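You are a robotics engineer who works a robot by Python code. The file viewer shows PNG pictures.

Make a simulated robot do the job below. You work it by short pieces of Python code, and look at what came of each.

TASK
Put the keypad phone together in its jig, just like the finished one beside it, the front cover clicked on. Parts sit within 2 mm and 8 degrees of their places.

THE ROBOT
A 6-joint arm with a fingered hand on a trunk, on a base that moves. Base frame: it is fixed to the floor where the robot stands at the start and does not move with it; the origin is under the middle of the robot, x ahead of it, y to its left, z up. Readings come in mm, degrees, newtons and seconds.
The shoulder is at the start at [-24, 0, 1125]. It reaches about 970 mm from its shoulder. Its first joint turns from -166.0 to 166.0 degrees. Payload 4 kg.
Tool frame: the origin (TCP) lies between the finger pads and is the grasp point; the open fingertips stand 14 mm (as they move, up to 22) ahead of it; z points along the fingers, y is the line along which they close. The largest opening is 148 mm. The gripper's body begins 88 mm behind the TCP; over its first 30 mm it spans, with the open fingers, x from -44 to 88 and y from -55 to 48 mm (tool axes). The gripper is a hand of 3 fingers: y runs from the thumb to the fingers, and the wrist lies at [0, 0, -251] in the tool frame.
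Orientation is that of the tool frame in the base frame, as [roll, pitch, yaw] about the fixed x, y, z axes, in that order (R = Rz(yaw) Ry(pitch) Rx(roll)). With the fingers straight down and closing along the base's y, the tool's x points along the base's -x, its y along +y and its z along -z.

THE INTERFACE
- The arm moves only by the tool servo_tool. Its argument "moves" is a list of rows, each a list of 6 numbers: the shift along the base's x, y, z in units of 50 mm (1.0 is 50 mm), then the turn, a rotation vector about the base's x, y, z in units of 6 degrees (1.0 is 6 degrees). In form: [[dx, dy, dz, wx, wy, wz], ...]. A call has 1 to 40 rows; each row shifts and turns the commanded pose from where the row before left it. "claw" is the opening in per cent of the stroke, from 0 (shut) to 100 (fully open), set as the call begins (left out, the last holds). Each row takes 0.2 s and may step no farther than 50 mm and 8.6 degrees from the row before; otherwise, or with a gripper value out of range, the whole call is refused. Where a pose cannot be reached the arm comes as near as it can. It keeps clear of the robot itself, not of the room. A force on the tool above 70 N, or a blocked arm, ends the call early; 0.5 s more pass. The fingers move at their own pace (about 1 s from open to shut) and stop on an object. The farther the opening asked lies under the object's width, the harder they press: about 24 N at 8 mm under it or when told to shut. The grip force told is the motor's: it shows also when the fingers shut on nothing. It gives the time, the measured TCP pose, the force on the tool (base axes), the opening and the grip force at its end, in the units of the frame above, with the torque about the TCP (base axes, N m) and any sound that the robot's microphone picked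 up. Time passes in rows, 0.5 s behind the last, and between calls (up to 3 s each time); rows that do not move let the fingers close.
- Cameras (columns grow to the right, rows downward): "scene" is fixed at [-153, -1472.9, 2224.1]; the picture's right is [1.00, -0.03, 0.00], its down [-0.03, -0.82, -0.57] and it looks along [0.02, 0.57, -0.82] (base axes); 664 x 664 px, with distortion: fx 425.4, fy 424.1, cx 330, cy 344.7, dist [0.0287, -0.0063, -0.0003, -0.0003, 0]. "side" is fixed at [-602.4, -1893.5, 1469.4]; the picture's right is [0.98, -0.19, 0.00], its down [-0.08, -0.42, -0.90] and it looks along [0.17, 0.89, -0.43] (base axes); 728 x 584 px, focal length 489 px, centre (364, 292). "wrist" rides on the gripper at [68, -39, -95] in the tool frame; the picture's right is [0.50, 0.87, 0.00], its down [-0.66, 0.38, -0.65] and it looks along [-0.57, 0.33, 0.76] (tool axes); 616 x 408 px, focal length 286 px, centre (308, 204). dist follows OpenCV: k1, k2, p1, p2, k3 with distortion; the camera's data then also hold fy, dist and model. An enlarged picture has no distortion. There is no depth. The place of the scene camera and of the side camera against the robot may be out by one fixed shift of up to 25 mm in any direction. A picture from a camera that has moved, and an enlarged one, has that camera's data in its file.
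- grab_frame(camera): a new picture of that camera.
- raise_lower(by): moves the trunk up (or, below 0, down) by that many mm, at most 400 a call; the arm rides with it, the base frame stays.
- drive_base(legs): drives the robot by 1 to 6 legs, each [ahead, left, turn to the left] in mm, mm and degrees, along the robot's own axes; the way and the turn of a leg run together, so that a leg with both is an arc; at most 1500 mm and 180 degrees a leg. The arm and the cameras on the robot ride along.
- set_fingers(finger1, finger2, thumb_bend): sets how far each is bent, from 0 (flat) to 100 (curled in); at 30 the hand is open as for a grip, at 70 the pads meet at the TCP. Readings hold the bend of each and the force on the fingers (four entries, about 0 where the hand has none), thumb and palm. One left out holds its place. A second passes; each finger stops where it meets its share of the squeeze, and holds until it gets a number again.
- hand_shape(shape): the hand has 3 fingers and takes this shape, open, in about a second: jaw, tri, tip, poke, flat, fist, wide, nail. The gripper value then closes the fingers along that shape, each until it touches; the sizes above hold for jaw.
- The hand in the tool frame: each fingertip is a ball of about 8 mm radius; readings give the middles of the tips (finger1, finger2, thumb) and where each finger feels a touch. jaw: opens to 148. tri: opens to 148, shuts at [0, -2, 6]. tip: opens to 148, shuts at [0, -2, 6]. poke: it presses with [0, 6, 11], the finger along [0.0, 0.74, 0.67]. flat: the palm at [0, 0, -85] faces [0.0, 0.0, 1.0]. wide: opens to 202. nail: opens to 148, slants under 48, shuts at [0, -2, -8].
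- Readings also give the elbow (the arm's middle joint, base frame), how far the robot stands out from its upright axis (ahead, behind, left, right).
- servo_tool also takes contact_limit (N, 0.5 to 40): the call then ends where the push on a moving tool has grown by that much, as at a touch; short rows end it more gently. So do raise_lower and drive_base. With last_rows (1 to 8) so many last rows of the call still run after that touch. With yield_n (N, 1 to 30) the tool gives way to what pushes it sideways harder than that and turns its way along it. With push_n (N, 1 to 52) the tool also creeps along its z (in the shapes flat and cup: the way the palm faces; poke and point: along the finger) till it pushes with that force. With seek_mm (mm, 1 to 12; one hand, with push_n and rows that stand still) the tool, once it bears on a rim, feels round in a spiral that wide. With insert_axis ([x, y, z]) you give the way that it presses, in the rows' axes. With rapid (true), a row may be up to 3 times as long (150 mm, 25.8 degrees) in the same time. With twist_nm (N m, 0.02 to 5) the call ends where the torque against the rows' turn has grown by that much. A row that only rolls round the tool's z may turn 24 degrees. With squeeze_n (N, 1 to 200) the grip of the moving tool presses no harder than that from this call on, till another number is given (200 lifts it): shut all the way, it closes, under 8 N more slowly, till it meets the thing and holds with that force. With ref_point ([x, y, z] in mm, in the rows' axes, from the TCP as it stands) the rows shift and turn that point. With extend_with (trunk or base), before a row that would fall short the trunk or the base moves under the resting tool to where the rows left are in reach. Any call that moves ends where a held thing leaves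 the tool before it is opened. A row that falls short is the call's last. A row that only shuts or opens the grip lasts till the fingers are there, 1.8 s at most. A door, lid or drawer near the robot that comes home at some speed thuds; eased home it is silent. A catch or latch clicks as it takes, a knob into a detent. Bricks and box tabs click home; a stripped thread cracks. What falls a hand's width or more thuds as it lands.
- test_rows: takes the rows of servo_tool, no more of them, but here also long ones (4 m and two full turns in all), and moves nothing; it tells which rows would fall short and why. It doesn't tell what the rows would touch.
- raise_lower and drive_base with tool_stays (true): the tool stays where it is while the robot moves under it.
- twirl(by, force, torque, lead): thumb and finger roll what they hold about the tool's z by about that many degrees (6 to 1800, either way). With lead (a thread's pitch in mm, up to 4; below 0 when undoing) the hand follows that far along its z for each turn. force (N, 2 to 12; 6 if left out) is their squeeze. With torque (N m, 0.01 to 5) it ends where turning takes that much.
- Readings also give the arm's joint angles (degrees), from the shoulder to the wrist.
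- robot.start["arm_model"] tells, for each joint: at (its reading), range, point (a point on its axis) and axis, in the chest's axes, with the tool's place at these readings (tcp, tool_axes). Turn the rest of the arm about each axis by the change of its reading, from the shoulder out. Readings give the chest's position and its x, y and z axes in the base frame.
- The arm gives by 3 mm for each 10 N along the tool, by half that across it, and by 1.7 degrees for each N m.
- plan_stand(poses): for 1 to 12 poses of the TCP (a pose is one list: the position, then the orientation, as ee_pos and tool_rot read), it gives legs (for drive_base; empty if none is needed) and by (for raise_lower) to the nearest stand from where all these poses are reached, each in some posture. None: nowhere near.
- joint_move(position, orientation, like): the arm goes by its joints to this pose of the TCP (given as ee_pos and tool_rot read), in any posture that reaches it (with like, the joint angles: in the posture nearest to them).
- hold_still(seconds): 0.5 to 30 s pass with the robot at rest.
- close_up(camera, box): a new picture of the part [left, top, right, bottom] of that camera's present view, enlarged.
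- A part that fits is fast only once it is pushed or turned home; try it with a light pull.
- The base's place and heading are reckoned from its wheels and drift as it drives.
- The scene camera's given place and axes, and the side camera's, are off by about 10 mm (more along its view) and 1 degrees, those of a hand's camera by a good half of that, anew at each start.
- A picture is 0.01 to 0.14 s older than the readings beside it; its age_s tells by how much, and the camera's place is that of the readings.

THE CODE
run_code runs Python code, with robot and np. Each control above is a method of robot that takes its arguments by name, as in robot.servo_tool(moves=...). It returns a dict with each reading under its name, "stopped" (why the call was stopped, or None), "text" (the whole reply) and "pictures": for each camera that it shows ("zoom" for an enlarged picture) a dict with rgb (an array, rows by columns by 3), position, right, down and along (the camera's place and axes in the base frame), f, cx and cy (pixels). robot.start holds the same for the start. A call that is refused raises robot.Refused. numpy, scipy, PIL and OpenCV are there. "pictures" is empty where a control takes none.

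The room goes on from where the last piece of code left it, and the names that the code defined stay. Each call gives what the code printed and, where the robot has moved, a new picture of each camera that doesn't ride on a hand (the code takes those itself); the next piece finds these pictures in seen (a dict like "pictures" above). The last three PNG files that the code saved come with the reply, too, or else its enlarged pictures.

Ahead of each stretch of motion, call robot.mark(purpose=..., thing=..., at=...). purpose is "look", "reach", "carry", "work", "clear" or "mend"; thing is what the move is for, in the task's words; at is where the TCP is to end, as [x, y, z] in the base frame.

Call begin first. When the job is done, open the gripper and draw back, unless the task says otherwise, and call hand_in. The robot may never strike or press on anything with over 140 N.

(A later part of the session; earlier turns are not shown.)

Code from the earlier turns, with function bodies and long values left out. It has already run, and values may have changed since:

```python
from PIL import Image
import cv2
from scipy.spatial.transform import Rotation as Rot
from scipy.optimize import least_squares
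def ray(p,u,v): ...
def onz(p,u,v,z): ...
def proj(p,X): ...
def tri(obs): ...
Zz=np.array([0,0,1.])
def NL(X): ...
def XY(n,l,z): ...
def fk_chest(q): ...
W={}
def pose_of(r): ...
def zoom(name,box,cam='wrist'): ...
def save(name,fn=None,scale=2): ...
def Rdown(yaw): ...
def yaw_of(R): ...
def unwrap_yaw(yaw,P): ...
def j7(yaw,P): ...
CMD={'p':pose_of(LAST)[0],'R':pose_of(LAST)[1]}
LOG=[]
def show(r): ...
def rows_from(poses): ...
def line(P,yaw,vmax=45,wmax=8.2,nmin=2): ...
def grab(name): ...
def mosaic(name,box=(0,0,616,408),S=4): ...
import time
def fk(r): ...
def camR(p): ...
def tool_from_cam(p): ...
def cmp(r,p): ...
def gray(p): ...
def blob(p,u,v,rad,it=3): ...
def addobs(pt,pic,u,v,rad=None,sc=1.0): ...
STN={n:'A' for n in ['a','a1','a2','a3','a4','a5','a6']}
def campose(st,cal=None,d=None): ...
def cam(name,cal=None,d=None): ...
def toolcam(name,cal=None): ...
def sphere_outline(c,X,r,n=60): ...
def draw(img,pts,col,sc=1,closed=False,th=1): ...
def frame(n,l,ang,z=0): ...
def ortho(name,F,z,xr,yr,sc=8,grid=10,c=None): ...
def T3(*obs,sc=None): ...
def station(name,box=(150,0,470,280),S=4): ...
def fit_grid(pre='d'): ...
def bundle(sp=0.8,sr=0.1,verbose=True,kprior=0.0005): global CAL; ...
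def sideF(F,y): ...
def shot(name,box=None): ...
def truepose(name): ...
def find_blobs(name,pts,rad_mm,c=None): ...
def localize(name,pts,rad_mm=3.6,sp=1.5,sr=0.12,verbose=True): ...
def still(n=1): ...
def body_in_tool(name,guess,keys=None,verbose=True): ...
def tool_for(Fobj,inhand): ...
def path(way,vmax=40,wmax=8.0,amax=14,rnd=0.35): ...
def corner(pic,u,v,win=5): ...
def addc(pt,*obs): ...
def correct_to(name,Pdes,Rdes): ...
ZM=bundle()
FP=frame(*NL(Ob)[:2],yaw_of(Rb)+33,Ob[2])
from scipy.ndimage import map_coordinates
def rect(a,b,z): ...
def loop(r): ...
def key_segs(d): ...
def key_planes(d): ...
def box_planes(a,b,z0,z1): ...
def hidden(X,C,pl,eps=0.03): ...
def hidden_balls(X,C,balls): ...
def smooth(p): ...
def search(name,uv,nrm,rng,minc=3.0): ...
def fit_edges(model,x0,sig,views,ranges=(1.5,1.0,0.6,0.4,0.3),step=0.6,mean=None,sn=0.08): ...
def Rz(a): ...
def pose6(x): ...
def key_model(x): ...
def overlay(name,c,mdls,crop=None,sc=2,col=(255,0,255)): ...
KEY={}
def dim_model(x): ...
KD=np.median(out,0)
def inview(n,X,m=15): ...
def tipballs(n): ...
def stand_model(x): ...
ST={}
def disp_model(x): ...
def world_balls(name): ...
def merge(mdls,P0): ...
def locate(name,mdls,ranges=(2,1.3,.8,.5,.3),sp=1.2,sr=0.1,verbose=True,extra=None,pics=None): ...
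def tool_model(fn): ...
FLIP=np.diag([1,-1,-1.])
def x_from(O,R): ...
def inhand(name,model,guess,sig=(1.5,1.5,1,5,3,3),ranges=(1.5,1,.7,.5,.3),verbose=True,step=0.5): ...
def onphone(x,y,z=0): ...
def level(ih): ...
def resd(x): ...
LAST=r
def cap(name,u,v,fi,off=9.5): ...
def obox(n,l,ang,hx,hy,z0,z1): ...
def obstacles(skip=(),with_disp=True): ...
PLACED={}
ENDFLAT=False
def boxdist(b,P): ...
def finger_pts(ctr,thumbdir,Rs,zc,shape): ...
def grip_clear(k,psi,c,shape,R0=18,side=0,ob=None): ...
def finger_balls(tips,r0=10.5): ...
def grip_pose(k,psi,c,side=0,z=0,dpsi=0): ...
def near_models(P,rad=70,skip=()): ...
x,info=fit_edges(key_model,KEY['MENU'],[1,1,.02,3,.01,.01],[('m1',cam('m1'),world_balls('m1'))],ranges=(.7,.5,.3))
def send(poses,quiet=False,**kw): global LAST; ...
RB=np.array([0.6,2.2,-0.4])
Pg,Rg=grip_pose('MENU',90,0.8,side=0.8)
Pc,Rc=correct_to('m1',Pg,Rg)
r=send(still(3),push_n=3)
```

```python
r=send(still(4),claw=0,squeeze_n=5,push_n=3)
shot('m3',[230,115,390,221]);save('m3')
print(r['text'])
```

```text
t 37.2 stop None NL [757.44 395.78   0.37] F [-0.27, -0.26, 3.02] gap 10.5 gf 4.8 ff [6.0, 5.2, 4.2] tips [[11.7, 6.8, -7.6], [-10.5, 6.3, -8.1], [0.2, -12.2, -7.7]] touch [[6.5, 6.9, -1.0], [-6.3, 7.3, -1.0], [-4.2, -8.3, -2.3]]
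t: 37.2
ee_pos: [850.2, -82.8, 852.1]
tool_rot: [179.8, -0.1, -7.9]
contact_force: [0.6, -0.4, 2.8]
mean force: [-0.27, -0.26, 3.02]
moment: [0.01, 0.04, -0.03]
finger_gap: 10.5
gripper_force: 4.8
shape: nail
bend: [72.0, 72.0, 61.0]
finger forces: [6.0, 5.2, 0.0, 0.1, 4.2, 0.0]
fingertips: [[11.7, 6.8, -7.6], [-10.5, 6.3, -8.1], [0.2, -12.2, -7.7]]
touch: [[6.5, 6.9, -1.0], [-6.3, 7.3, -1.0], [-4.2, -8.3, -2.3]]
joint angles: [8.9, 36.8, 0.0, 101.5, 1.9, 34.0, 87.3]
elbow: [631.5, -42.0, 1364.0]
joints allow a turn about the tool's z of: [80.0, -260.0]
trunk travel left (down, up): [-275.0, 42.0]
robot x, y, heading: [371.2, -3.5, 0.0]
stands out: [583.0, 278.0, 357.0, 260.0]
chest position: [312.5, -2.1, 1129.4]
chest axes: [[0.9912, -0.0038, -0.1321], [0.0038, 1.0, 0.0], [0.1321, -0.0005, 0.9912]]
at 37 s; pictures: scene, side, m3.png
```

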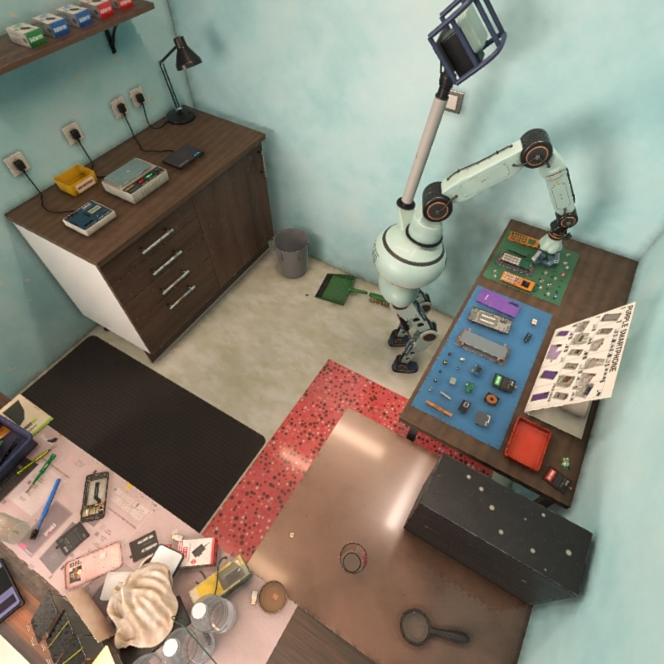

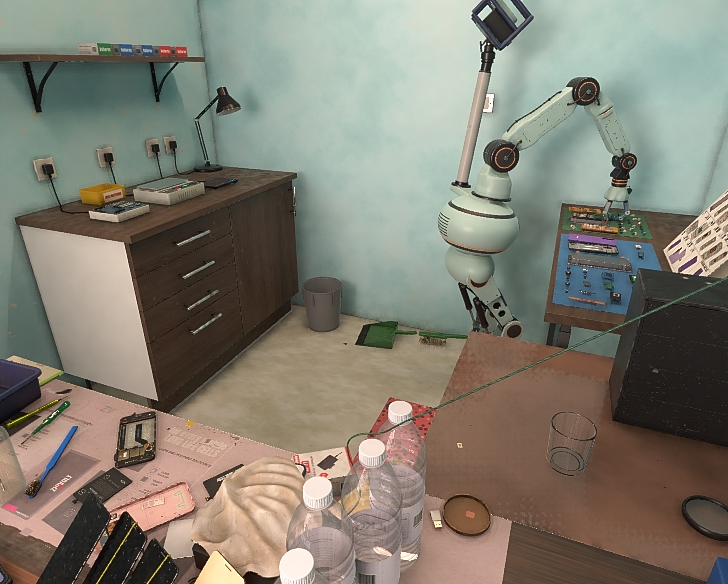

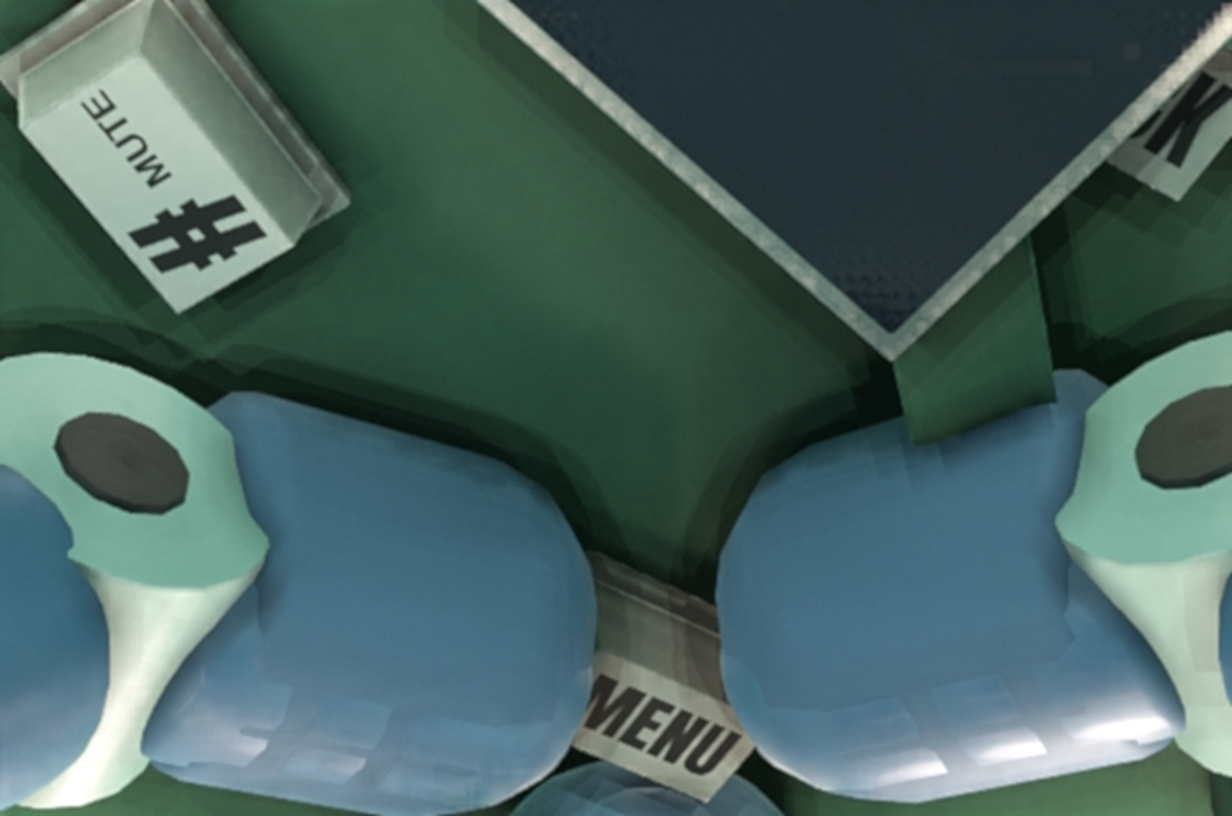

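```python
robot.mark(purpose='carry',thing='MENU key',at=onphone(6.25,17,1)[0].tolist())
p0=CMD['p'].copy()
r=send([(p0+Zz*h,CMD['R']) for h in (4,10)])
shot('m4',[255,150,365,223]);save('m4',scale=1.3)
r=send(still(5))
shot('m5',[255,150,365,223]);save('m5',scale=1.3)
zoom('x1',[595,200,635,228],'side');save('x1',scale=1.5)
```

```text
t 38.0 stop None NL [759.92 394.89   8.77] F [-0.6, -0.2, 0.4] gap 10.4 gf 4.6 ff [4.9, 4.0, 4.1] tips [[11.7, 6.8, -7.6], [-10.5, 6.3, -8.1], [0.2, -12.2, -7.7]] touch [[5.8, 7.6, -0.6], [-4.7, 5.8, -1.2], [-2.3, -7.5, -2.1]]
t 39.0 stop None NL [760.01 394.95   8.67] F [0.07, -0.15, -0.16] gap 10.4 gf 5.0 ff [4.9, 4.0, 4.1] tips [[11.7, 6.8, -7.6], [-10.5, 6.3, -8.1], [0.2, -12.2, -7.7]] touch [[6.7, 7.9, -0.8], [-5.5, 7.0, -1.3], [-3.0, -7.2, -2.8]]
at 39 s; pictures: scene, side, m4.png, m5.png, x1.png
```

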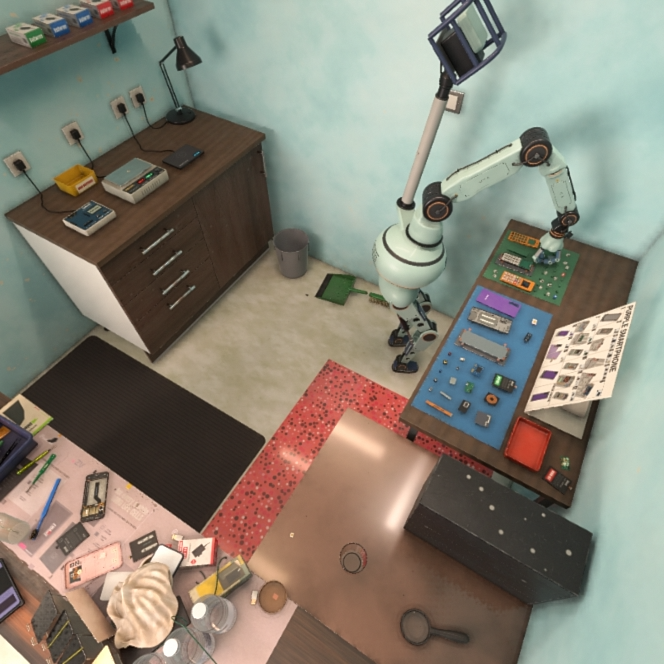

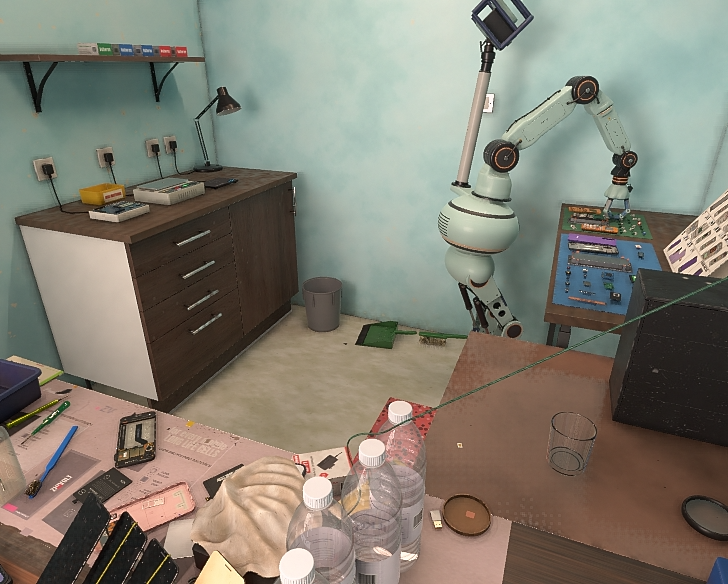

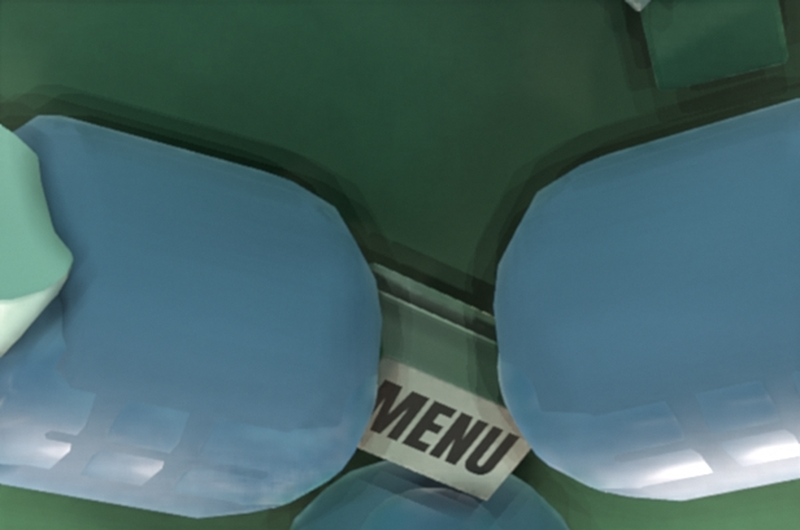

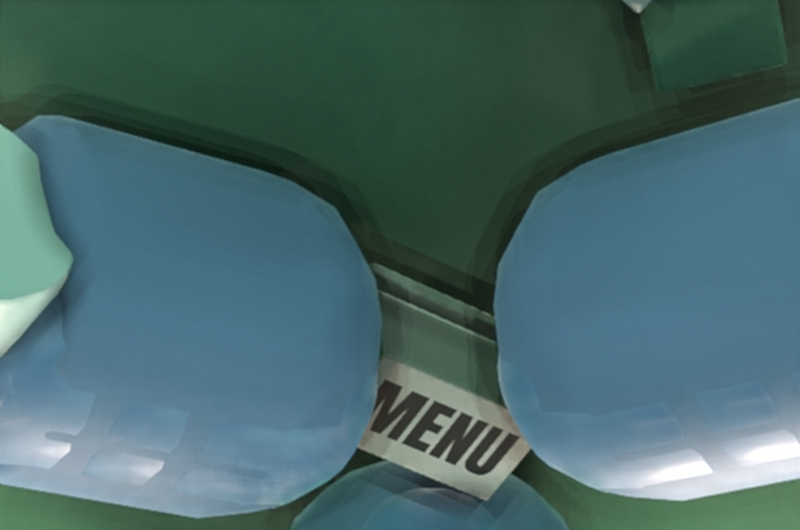

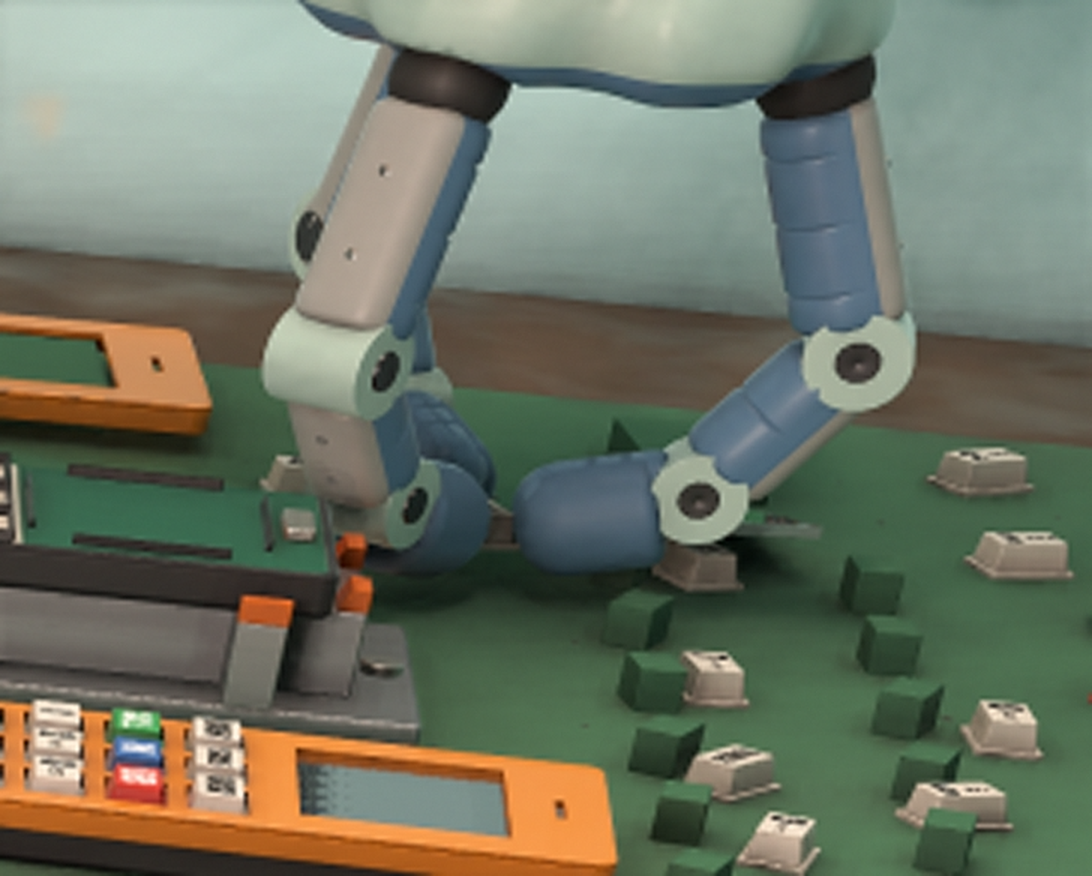

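```python
TPL={};TS=16
def top_pts(mx,my,st):
    xs=np.arange(-mx,mx+1e-6,st);ys=np.arange(-my,my+1e-6,st);xx,yy=np.meshgrid(xs,ys,indexing='ij')
    return np.stack([xx,yy,np.full_like(xx,KD[7])],-1)
def lum(name,k):
    p=W[name];tag='_l'+('r' if k in('OK','CALL') else 'g')
    if tag not in p: p[tag]=np.log(cv2.GaussianBlur(p['rgb'][...,0 if k in('OK','CALL') else 1].astype(np.float32),(0,0),0.7)+25)
    return p[tag]
def samp(img,c,X):
    uv=proj(c,X.reshape(-1,3))-0.5;return map_coordinates(img,[uv[:,1],uv[:,0]],order=1,mode='nearest').reshape(X.shape[:-1])
TG=top_pts(3.3,5.55,0.15)
def make_tpl(k,name,x):
    O,R=pose6(x);TPL[k]=samp(lum(name,k),cam(name),O+TG@R.T)
def fmask(name,k=None):
    p=W[name];im=cv2.GaussianBlur(p['rgb'].astype(np.float32),(0,0),1.0);r,g,b=im[...,0],im[...,1],im[...,2]
    m=(b>1.18*r+2)&(b>g*1.0)
    if k=='OK': m=m&(b<1.52*g)&(r<0.85*b)
    m=cv2.morphologyEx(m.astype(np.uint8),cv2.MORPH_OPEN,np.ones((7,7),np.uint8))
    return cv2.dilate(m,np.ones((7,7),np.uint8)).astype(np.float32)
def hp(a,m):
    g=lambda z,s:cv2.GaussianBlur(z.astype(np.float32),(0,0),s,borderType=cv2.BORDER_REFLECT)
    return (g(a*m,0.8)/(g(m,0.8)+1e-3)-g(a*m,7)/(g(m,7)+1e-3))*m
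def ncc_search(k,name,x0,span=3.5,yspan=12,c=None,mask=None):
    c=c or cam(name);img=lum(name,k);best=(-2,None);T=TPL[k];n=int(span/.15)
    G=top_pts(3.3+n*.15,5.55+n*.15,0.15)[:T.shape[0]+2*n,:T.shape[1]+2*n]
    Th=hp(T,np.ones_like(T)).astype(np.float32)
    for dy in np.arange(-yspan,yspan+.1,2):
        x=np.array(x0);x[3]+=dy;O,R=pose6(x);X=O+G@R.T
        m=np.ones(X.shape[:2],np.float32) if mask is None else (samp(mask,c,X)<.5).astype(np.float32)
        A=hp(samp(img,c,X),m).astype(np.float32).clip(-.6,.6)
        mt=lambda a,b:cv2.matchTemplate(a,b,cv2.TM_CCORR)
        s=mt(A,Th)/np.sqrt((mt(A*A,np.ones_like(Th))+1)*(mt(m,Th*Th)+0.3*(Th*Th).sum()))
        i,j=np.unravel_index(s.argmax(),s.shape)
        if s[i,j]>best[0]:
            x[:3]=NL(O+R@np.array([(i-n)*.15,(j-n)*.15,0]));best=(s[i,j],x)
    return best
def fit_key(k,name,x0,sig=(2,2,.6,8,3,3),span=3.5,yspan=12,masked=True,solids=(),balls=None,verbose=True):
    c=cam(name);mask=fmask(name,k) if masked else None
    sc,x=ncc_search(k,name,x0,span,yspan,c,mask);mean=np.array(x0,float);sig=np.array(sig,float);img=lum(name,k)
    segs=key_segs(KD);ln=np.linalg.norm(segs[:,1]-segs[:,0],axis=1);pl=key_planes(KD)
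    si=np.concatenate([np.full(int(l/.35),i) for i,l in enumerate(ln)]);tt=np.concatenate([np.linspace(.5/l,1-.5/l,int(l/.35)) for l in ln])
    Xl=segs[si,0]*(1-tt[:,None])+segs[si,1]*tt[:,None];dl=segs[si,1]-segs[si,0]
    for rg in (0.6,0.45,0.3,0.25):
        O,R=pose6(x);X=O+Xl@R.T;vis=~hidden(Xl,R.T@(c['position']-O),pl)
        for s_ in solids: vis&=~hidden(X,c['position'],s_)
        if balls: vis&=~hidden_balls(X,c['position'],balls)
        m=np.ones(TG.shape[:2],np.float32)
        if masked: vis&=samp(mask,c,X)<.5;m=(samp(mask,c,O+TG@R.T)<.5).astype(np.float32)
        uv=proj(c,X);t2=proj(c,X+0.01*dl@R.T)-uv;t2/=np.linalg.norm(t2,axis=1)[:,None];nr=np.c_[t2[:,1],-t2[:,0]];ppm=c['f']/((O-c['position'])@c['along'])
        off,ok,mag=search(name,uv,nr,max(1.5,rg*ppm),minc=1.5);e=vis&ok;q=(uv+nr*off[:,None])[e];w=np.sqrt(np.minimum(mag[e]/8,1))*np.where(si[e]<8,1,0.5)
        Th=hp(TPL[k],m);Th/=np.sqrt((Th**2).sum()/m.sum())+1e-6;mm=m[::2,::2]>0
        def res(x,parts=False):
            O,R=pose6(x);a=((proj(c,O+Xl[e]@R.T)-q)*nr[e]).sum(1)/ppm*w/0.08;kk=max(rg/4/0.08,1)
            A=hp(samp(img,c,O+TG@R.T),m);A/=np.sqrt((A**2).sum()/m.sum())+1e-6
            if parts: return a,(A*Th).sum()/m.sum()
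            return np.r_[np.sign(a)*kk*np.sqrt(np.log1p((a/kk)**2)),(A-Th)[::2,::2][mm]*0.8,(x-mean)/sig]
        x=least_squares(lambda d:res(x+d),np.zeros(6)+1e-9,jac=lambda d:np.stack([(res(x+d+h)-res(x+d-h))/(2*h.sum()) for h in np.diag([.03,.03,.03,.3,.3,.3])],1),x_scale=np.minimum(sig,1),max_nfev=12).x+x
    a,cc=res(x,True);info=dict(ncc0=round(float(sc),2),ncc=round(float(cc),2),vis=round(float(m.mean()),2),n=int(e.sum()),inl=round(float((np.abs(a)<1.5).sum()/max(1,vis.sum())),2))
    return x,info
make_tpl('MENU','m2',fit_edges(key_model,KEY['MENU'],[1,1,.02,3,.01,.01],[('m2',cam('m2'),world_balls('m2'))],ranges=(.7,.5,.3))[0])
def key_inhand(k,name,guess,**kw):
    P,R=truepose(name);x,info=fit_key(k,name,x_from(P+R@guess[0],R@guess[1]),**kw)
    O,Ro=pose6(x);t=R.T@(O-P);Rb=R.T@Ro
    print('in hand',k,t,'rot',Rot.from_matrix(Rb@guess[1].T).as_rotvec(degrees=True),info)
    return (t,Rb),x,info
g=(np.array([0,.5,0.2]),FLIP);ims=[]
t0=time.time()
for n in ['m3','m4','m5']:
    KIH,x,info=key_inhand('MENU',n,g);ims.append(overlay(n,cam(n),[key_model(x)],crop=450))
print(time.time()-t0)
Image.fromarray(np.hstack(ims)).save('o1.png')
```

```text
in hand MENU [0.3 0.5 0.2] rot [ 0. -0. -0.] {'ncc0': 0.81, 'ncc': 0.97, 'vis': 0.8, 'n': 79, 'inl': 0.88}
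in hand MENU [0.45 0.5  0.2 ] rot [ 0. -0. -0.] {'ncc0': 0.79, 'ncc': 0.94, 'vis': 0.83, 'n': 83, 'inl': 0.72}
in hand MENU [0.45 0.5  0.2 ] rot [-0.  0. -0.] {'ncc0': 0.78, 'ncc': 0.93, 'vis': 0.83, 'n': 83, 'inl': 0.72}
0.953545093536377
at 39 s; pictures: o1.png
```

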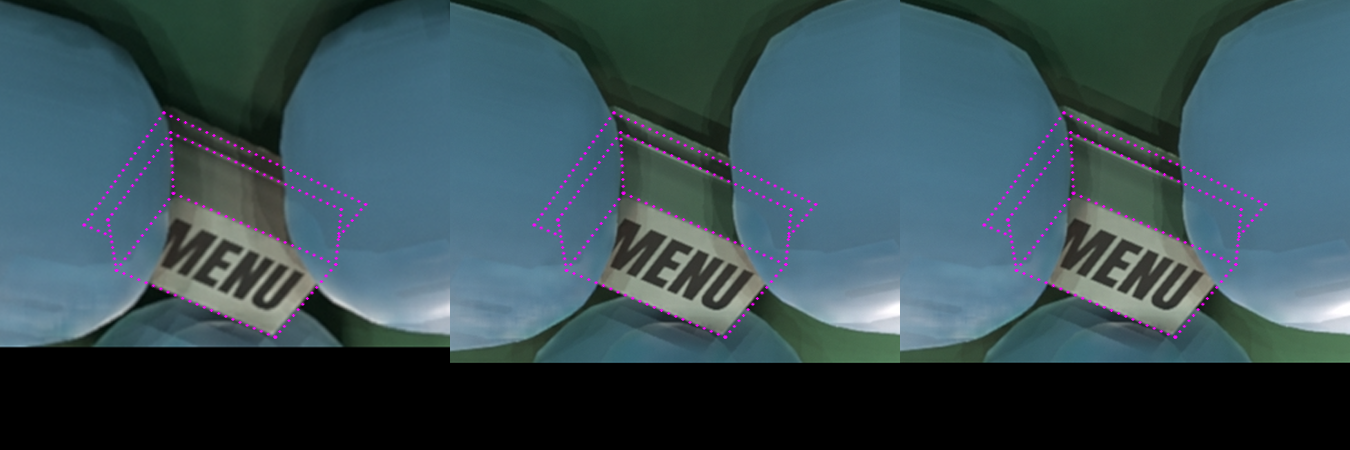

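```python
def gauss_newton(res,x,hs,it=5):
    r=res(x)
    for _ in range(it):
        J=np.stack([(res(x+h)-res(x-h))/(2*h.sum()) for h in np.diag(hs)],1)
        d=-np.linalg.lstsq(J,r,rcond=None)[0]
        for f in (1,.5,.2):
            r2=res(x+f*d)
            if r2@r2<r@r: x=x+f*d;r=r2;break
        else: break
    return x
def fit_key(k,name,x0,sig=(2,2,.6,8,3,3),span=3.5,yspan=12,masked=True,solids=(),balls=None):
    c=cam(name);mask=fmask(name,k) if masked else None
    sc,x=ncc_search(k,name,x0,span,yspan,c,mask);mean=np.array(x0,float);sig=np.array(sig,float);img=lum(name,k)
    segs=key_segs(KD);ln=np.linalg.norm(segs[:,1]-segs[:,0],axis=1);pl=key_planes(KD)
    si=np.concatenate([np.full(int(l/.35),i) for i,l in enumerate(ln)]);tt=np.concatenate([np.linspace(.5/l,1-.5/l,int(l/.35)) for l in ln])
    Xl=segs[si,0]*(1-tt[:,None])+segs[si,1]*tt[:,None];dl=segs[si,1]-segs[si,0]
    for rg in (0.7,0.5,0.35,0.25):
        O,R=pose6(x);X=O+Xl@R.T;vis=~hidden(Xl,R.T@(c['position']-O),pl)
        m=np.ones(TG.shape[:2],np.float32);XT=(O+TG@R.T).reshape(-1,3)
        for s_ in solids: vis&=~hidden(X,c['position'],s_);m*=~hidden(XT,c['position'],s_).reshape(m.shape)
        if balls: vis&=~hidden_balls(X,c['position'],balls)
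        if masked: vis&=samp(mask,c,X)<.5;m*=(samp(mask,c,O+TG@R.T)<.5)
        uv=proj(c,X);t2=proj(c,X+0.01*dl@R.T)-uv;t2/=np.linalg.norm(t2,axis=1)[:,None];nr=np.c_[t2[:,1],-t2[:,0]];ppm=c['f']/((O-c['position'])@c['along'])
        off,ok,mag=search(name,uv,nr,max(1.5,rg*ppm),minc=1.5);e=vis&ok;q=(uv+nr*off[:,None])[e];w=np.sqrt(np.minimum(mag[e]/8,1))*np.where(si[e]<8,1,0.5)
        ms=m.sum()+1e-6;Th=hp(TPL[k],m);Th/=np.sqrt((Th**2).sum()/ms)+1e-6;mm=m[::2,::2]>0
        def res(x,parts=False):
            O,R=pose6(x);a=((proj(c,O+Xl[e]@R.T)-q)*nr[e]).sum(1)/ppm*w/0.08;kk=max(rg/4/0.08,1)
            A=hp(samp(img,c,O+TG@R.T),m);A/=np.sqrt((A**2).sum()/ms)+1e-6
            if parts: return a,(A*Th).sum()/ms
            return np.r_[np.sign(a)*kk*np.sqrt(np.log1p((a/kk)**2)),(A-Th)[::2,::2][mm]*0.8,(x-mean)/sig]
        x=gauss_newton(res,x,[.03,.03,.03,.3,.3,.3],it=4)
    a,cc=res(x,True);info=dict(ncc0=round(float(sc),2),ncc=round(float(cc),2),vis=round(float(m.mean()),2),n=int(e.sum()),inl=round(float((np.abs(a)<1.5).sum()/max(1,vis.sum())),2))
    return x,info
ims=[];t0=time.time()
for n in ['m3','m4','m5']:
    KIH,x,info=key_inhand('MENU',n,g);ims.append(overlay(n,cam(n),[key_model(x)],crop=450))
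print(time.time()-t0)
Image.fromarray(np.hstack(ims)).save('o1.png')
```

```text
in hand MENU [ 0.92  0.01 -0.43] rot [1.7  1.42 1.08] {'ncc0': 0.81, 'ncc': 0.97, 'vis': 0.81, 'n': 79, 'inl': 0.95}
in hand MENU [0.19 0.49 0.53] rot [1.09 0.33 0.02] {'ncc0': 0.79, 'ncc': 0.95, 'vis': 0.83, 'n': 87, 'inl': 0.83}
in hand MENU [0.23 0.46 0.5 ] rot [1.12 0.38 0.06] {'ncc0': 0.78, 'ncc': 0.95, 'vis': 0.83, 'n': 87, 'inl': 0.84}
0.8711888790130615
at 39 s; pictures: o1.png
```

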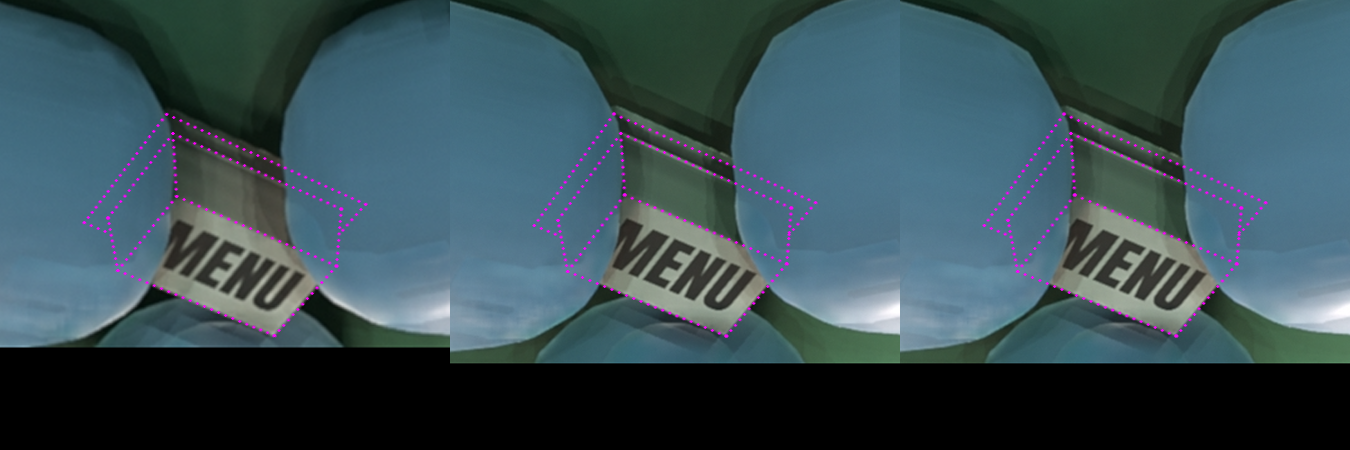

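```python
LAYOUT=[['MENU','TORCH','BACK'],['CALL','OK','END'],['1','2','3'],['4','5','6'],['7','8','9'],['*','0','#']]
SLOT={k:(6.25-12.5*i,17.0*(1-j)) for i,row in enumerate(LAYOUT) for j,k in enumerate(row)}
DISP=None
def circ(x,y,r,z=0,n=12):
    t=np.arange(n+1)*2*np.pi/n;r=r/np.cos(np.pi/n/np.sqrt(2));P=np.c_[x+r*np.cos(t),y+r*np.sin(t),np.full(n+1,z)];return [(P[i],P[i+1]) for i in range(n)]
def phone_models(skip=()):
    segs=[]
    for k,(x,y) in SLOT.items():
        if k not in PLACED and k not in skip: segs+=circ(x,y,2.62)
    out=[(FP[0],FP[1],np.array(segs),[])] if segs else []
    out+=[key_model(x) for k,x in PLACED.items() if k not in skip]
    if DISP is not None: out.append(disp_model(DISP))
    return out
def held_balls(name,ih):
    P,R=truepose(name);O=P+R@ih[0];Rk=R@ih[1];return [(O+Rk@np.array([0,y,3]),7.5) for y in (-3.5,3.5)]
def rel_phone(O,R,k=None):
    d=FP[1].T@(O-FP[0])-(np.r_[SLOT[k],0] if k else 0);return np.r_[d,Rot.from_matrix(FP[1].T@R).as_rotvec(degrees=True)]
KSIG=(2,2,.25,8,2,2)
KIH,x,info=key_inhand('MENU','m5',g,sig=KSIG)
Pt,Rt=tool_for(onphone(*SLOT['MENU'],0),level(KIH))
p0=CMD['p'].copy()
r=send(path([(np.r_[p0[:2],ZM+46],CMD['R']),(np.r_[Pt[:2],ZM+47],Rt),(Pt+Zz*7,Rt)],vmax=35,amax=10))
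shot('p1',[170,95,450,280]);locate('p1',phone_models(),extra=held_balls('p1',KIH))
shot('p2',[255,150,365,223]);STN['p2']='p1'
KIH,x,info=key_inhand('MENU','p2',(np.r_[KIH[0][:2],.2],KIH[1]),sig=KSIG);print('key vs pocket',rel_phone(*pose6(x),'MENU'))
Image.fromarray(overlay('p1',cam('p1'),phone_models()+[key_model(x)],sc=2)).save('o1.png')
```

```text
in hand MENU [0.31 0.39 0.38] rot [1.2  0.34 0.02] {'ncc0': 0.78, 'ncc': 0.95, 'vis': 0.83, 'n': 86, 'inl': 0.83}
t 41.0 stop None NL [672.79 331.87  35.37] F [0.0, -1.1, 0.1] gap 10.4 gf 5.0 ff [4.9, 4.7, 3.9] tips [[11.7, 6.8, -7.6], [-10.5, 6.3, -8.1], [0.2, -12.2, -7.7]] touch [[5.8, 7.3, -0.3], [-5.2, 7.5, -1.1], [-2.6, -7.0, -2.0]]
loc p1 n 153 inl 1.0 d [ 0.72  0.41 -0.98 -0.02 -0.01 -0.02] | true-cmd [ 0.86 -0.96 -0.43] [ 0.11 -0.01 -0.06]
in hand MENU [0.26 0.42 0.38] rot [ 0.25 -0.2  -0.04] {'ncc0': 0.81, 'ncc': 0.95, 'vis': 0.83, 'n': 86, 'inl': 0.84}
key vs pocket [ 1.19 -0.36  6.57  1.54 -0.09 -0.02]
at 41 s; pictures: scene, side, o1.png
```

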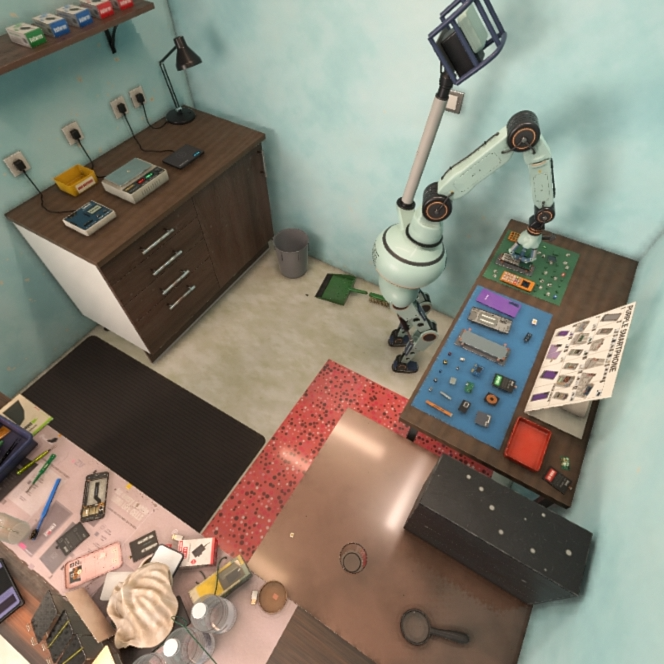

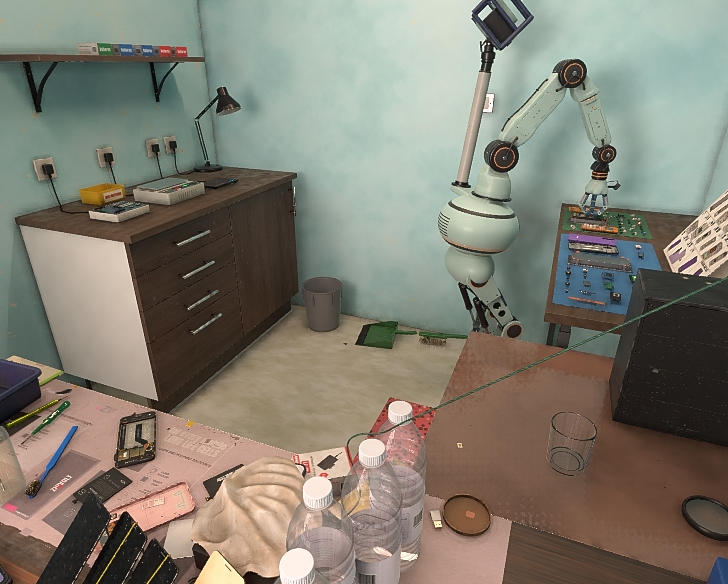

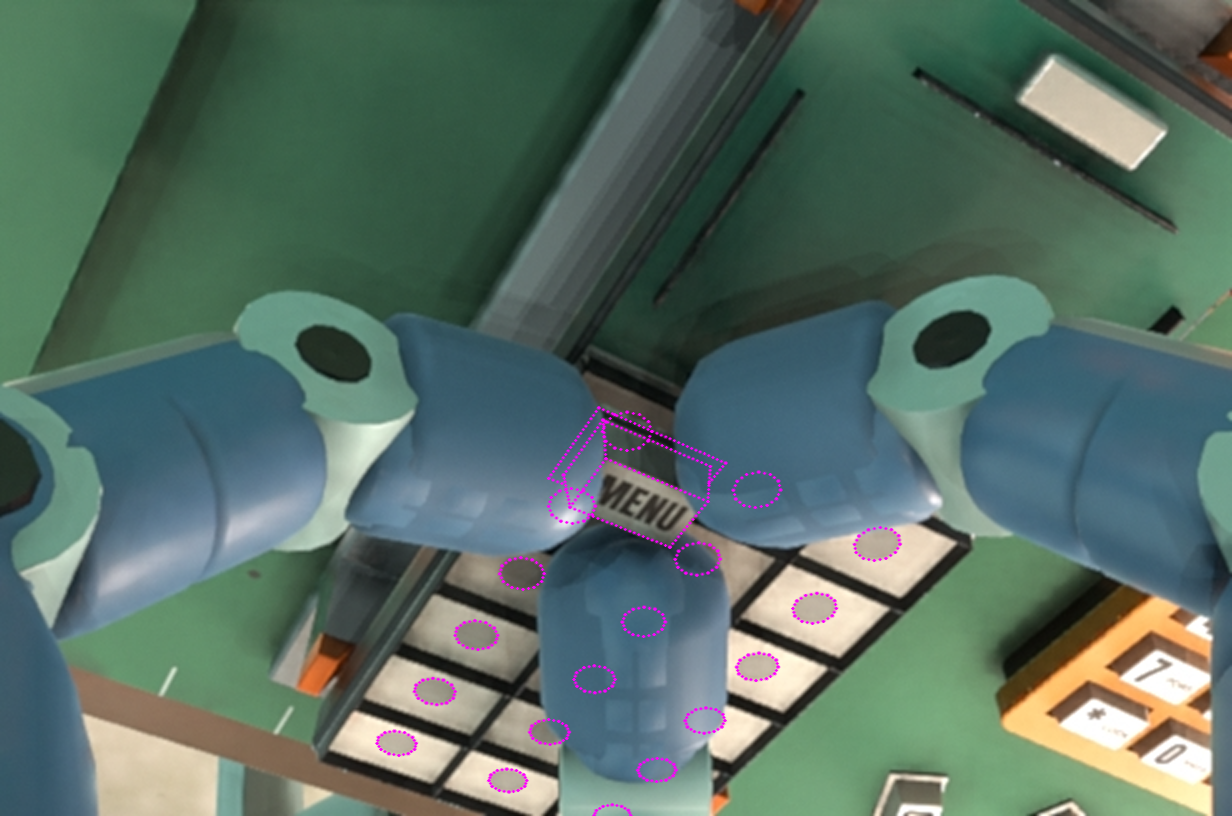

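```python
def shift_cmd(d,dyaw=0):
    return CMD['p']+FP[1]@np.array(d,float),Rz(dyaw)@CMD['R']
e=rel_phone(*pose6(x),'MENU')
Pc,Rc=shift_cmd([-e[0],-e[1],1.6-e[2]],-e[5])
r=send([(Pc+Zz*2.5,Rc),(Pc+Zz*.7,Rc),(Pc,Rc),(Pc,Rc)])
shot('p1',[170,95,450,280]);locate('p1',phone_models(),extra=held_balls('p1',KIH))
shot('p2',[255,150,365,223]);STN['p2']='p1'
KIH,x,info=key_inhand('MENU','p2',(np.r_[KIH[0][:2],.2],KIH[1]),sig=KSIG);print('key vs pocket',rel_phone(*pose6(x),'MENU'))
save('p2')
```

```text
t 41.9 stop None NL [672.15 331.57  30.27] F [-1.4, 0.0, -0.4] gap 10.4 gf 5.3 ff [4.8, 4.5, 3.8] tips [[11.7, 6.8, -7.6], [-10.5, 6.3, -8.1], [0.2, -12.2, -7.7]] touch [[6.1, 7.6, -1.0], [-4.7, 7.2, -1.5], [-2.6, -6.7, -2.1]]
loc p1 n 163 inl 0.97 d [ 0.72  0.67 -0.28 -0.04  0.01 -0.04] | true-cmd [0.54 0.14 0.06] [ 0.13 -0.05 -0.04]
in hand MENU [0.47 0.32 0.2 ] rot [-0.01  0.51  0.01] {'ncc0': 0.79, 'ncc': 0.95, 'vis': 0.83, 'n': 84, 'inl': 0.78}
key vs pocket [-0.65  0.84  2.27  1.57 -0.62  0.01]
at 42 s; pictures: scene, side, p2.png
```

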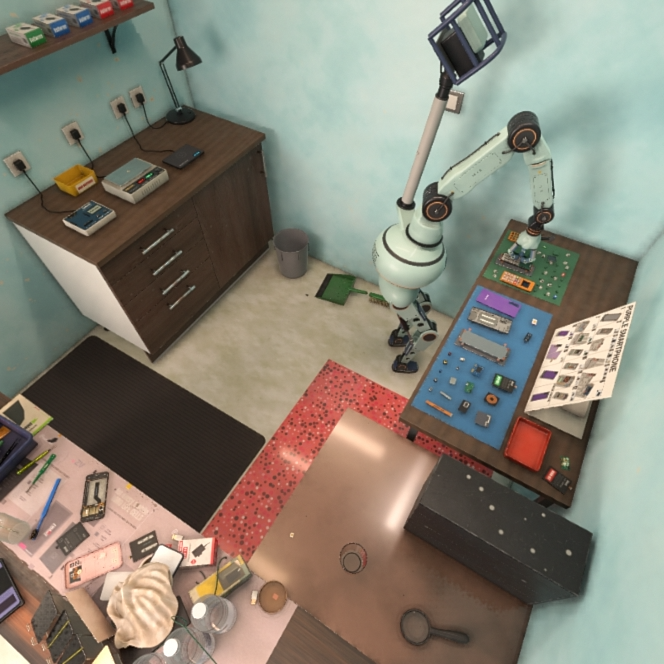

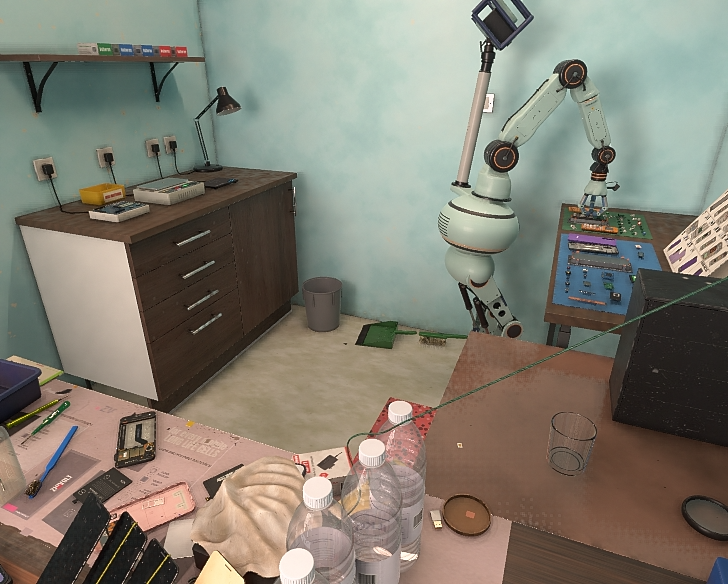

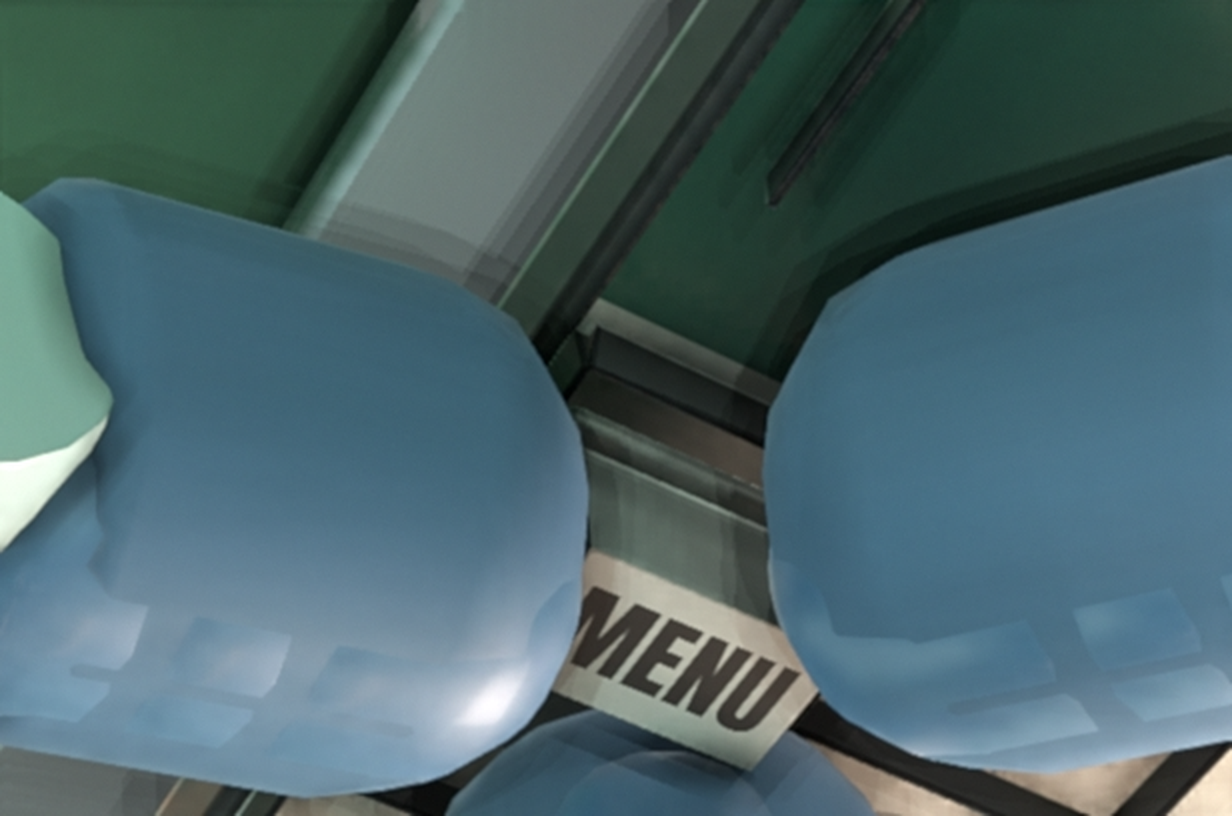

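```python
def look_place(k,ih,pic=False):
    shot('p1',[170,95,450,280]);locate('p1',phone_models(),extra=held_balls('p1',ih))
    shot('p2',[255,150,365,223]);STN['p2']='p1'
    ih,x,info=key_inhand(k,'p2',(np.r_[ih[0][:2],ih[0][2]],ih[1]),sig=(2,2,.1,8,2,2));e=rel_phone(*pose6(x),k);print('key vs pocket',e)
    return ih,x,e
KIH=(np.array([.4,.35,.25]),KIH[1])
KIH,x,e=look_place('MENU',KIH)
Pc,Rc=shift_cmd([-e[0],-e[1],1.5-e[2]],-e[5])
r=send([(Pc,Rc),(Pc,Rc)])
KIH,x,e=look_place('MENU',KIH)
print(r['joint angles'])
```

```text
loc p1 n 163 inl 0.97 d [ 0.71  0.67 -0.29 -0.04  0.01 -0.04] | true-cmd [0.53 0.14 0.05] [ 0.14 -0.05 -0.04]
in hand MENU [0.47 0.35 0.24] rot [-0.11  0.21  0.08] {'ncc0': 0.8, 'ncc': 0.95, 'vis': 0.83, 'n': 81, 'inl': 0.79}
key vs pocket [-0.66  0.81  2.22  1.47 -0.83 -0.06]
t 42.4 stop None NL [672.15 331.57  29.77] F [0.2, -0.9, 1.3] gap 10.5 gf 4.8 ff [6.3, 5.6, 4.2] tips [[11.7, 6.8, -7.6], [-10.5, 6.3, -8.1], [0.2, -12.2, -7.7]] touch [[6.0, 6.7, -0.7], [-4.7, 6.8, -0.3], [-4.1, -7.7, -1.7]]
loc p1 n 164 inl 0.96 d [ 0.64  0.73 -0.27 -0.04 -0.   -0.04] | true-cmd [0.41 1.13 0.33] [ 0.12 -0.1  -0.1 ]
in hand MENU [0.44 0.36 0.19] rot [-0.29  0.92  0.24] {'ncc0': 0.81, 'ncc': 0.95, 'vis': 0.83, 'n': 83, 'inl': 0.9}
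key vs pocket [-0.67  0.75  1.83  1.19 -1.8  -0.29]
[12.2, 23.6, 0.0, 123.2, 3.9, 26.0, 107.4]
at 42 s; pictures: scene, side, 206_zoom.png, 208_zoom.png, 209_zoom.png
```

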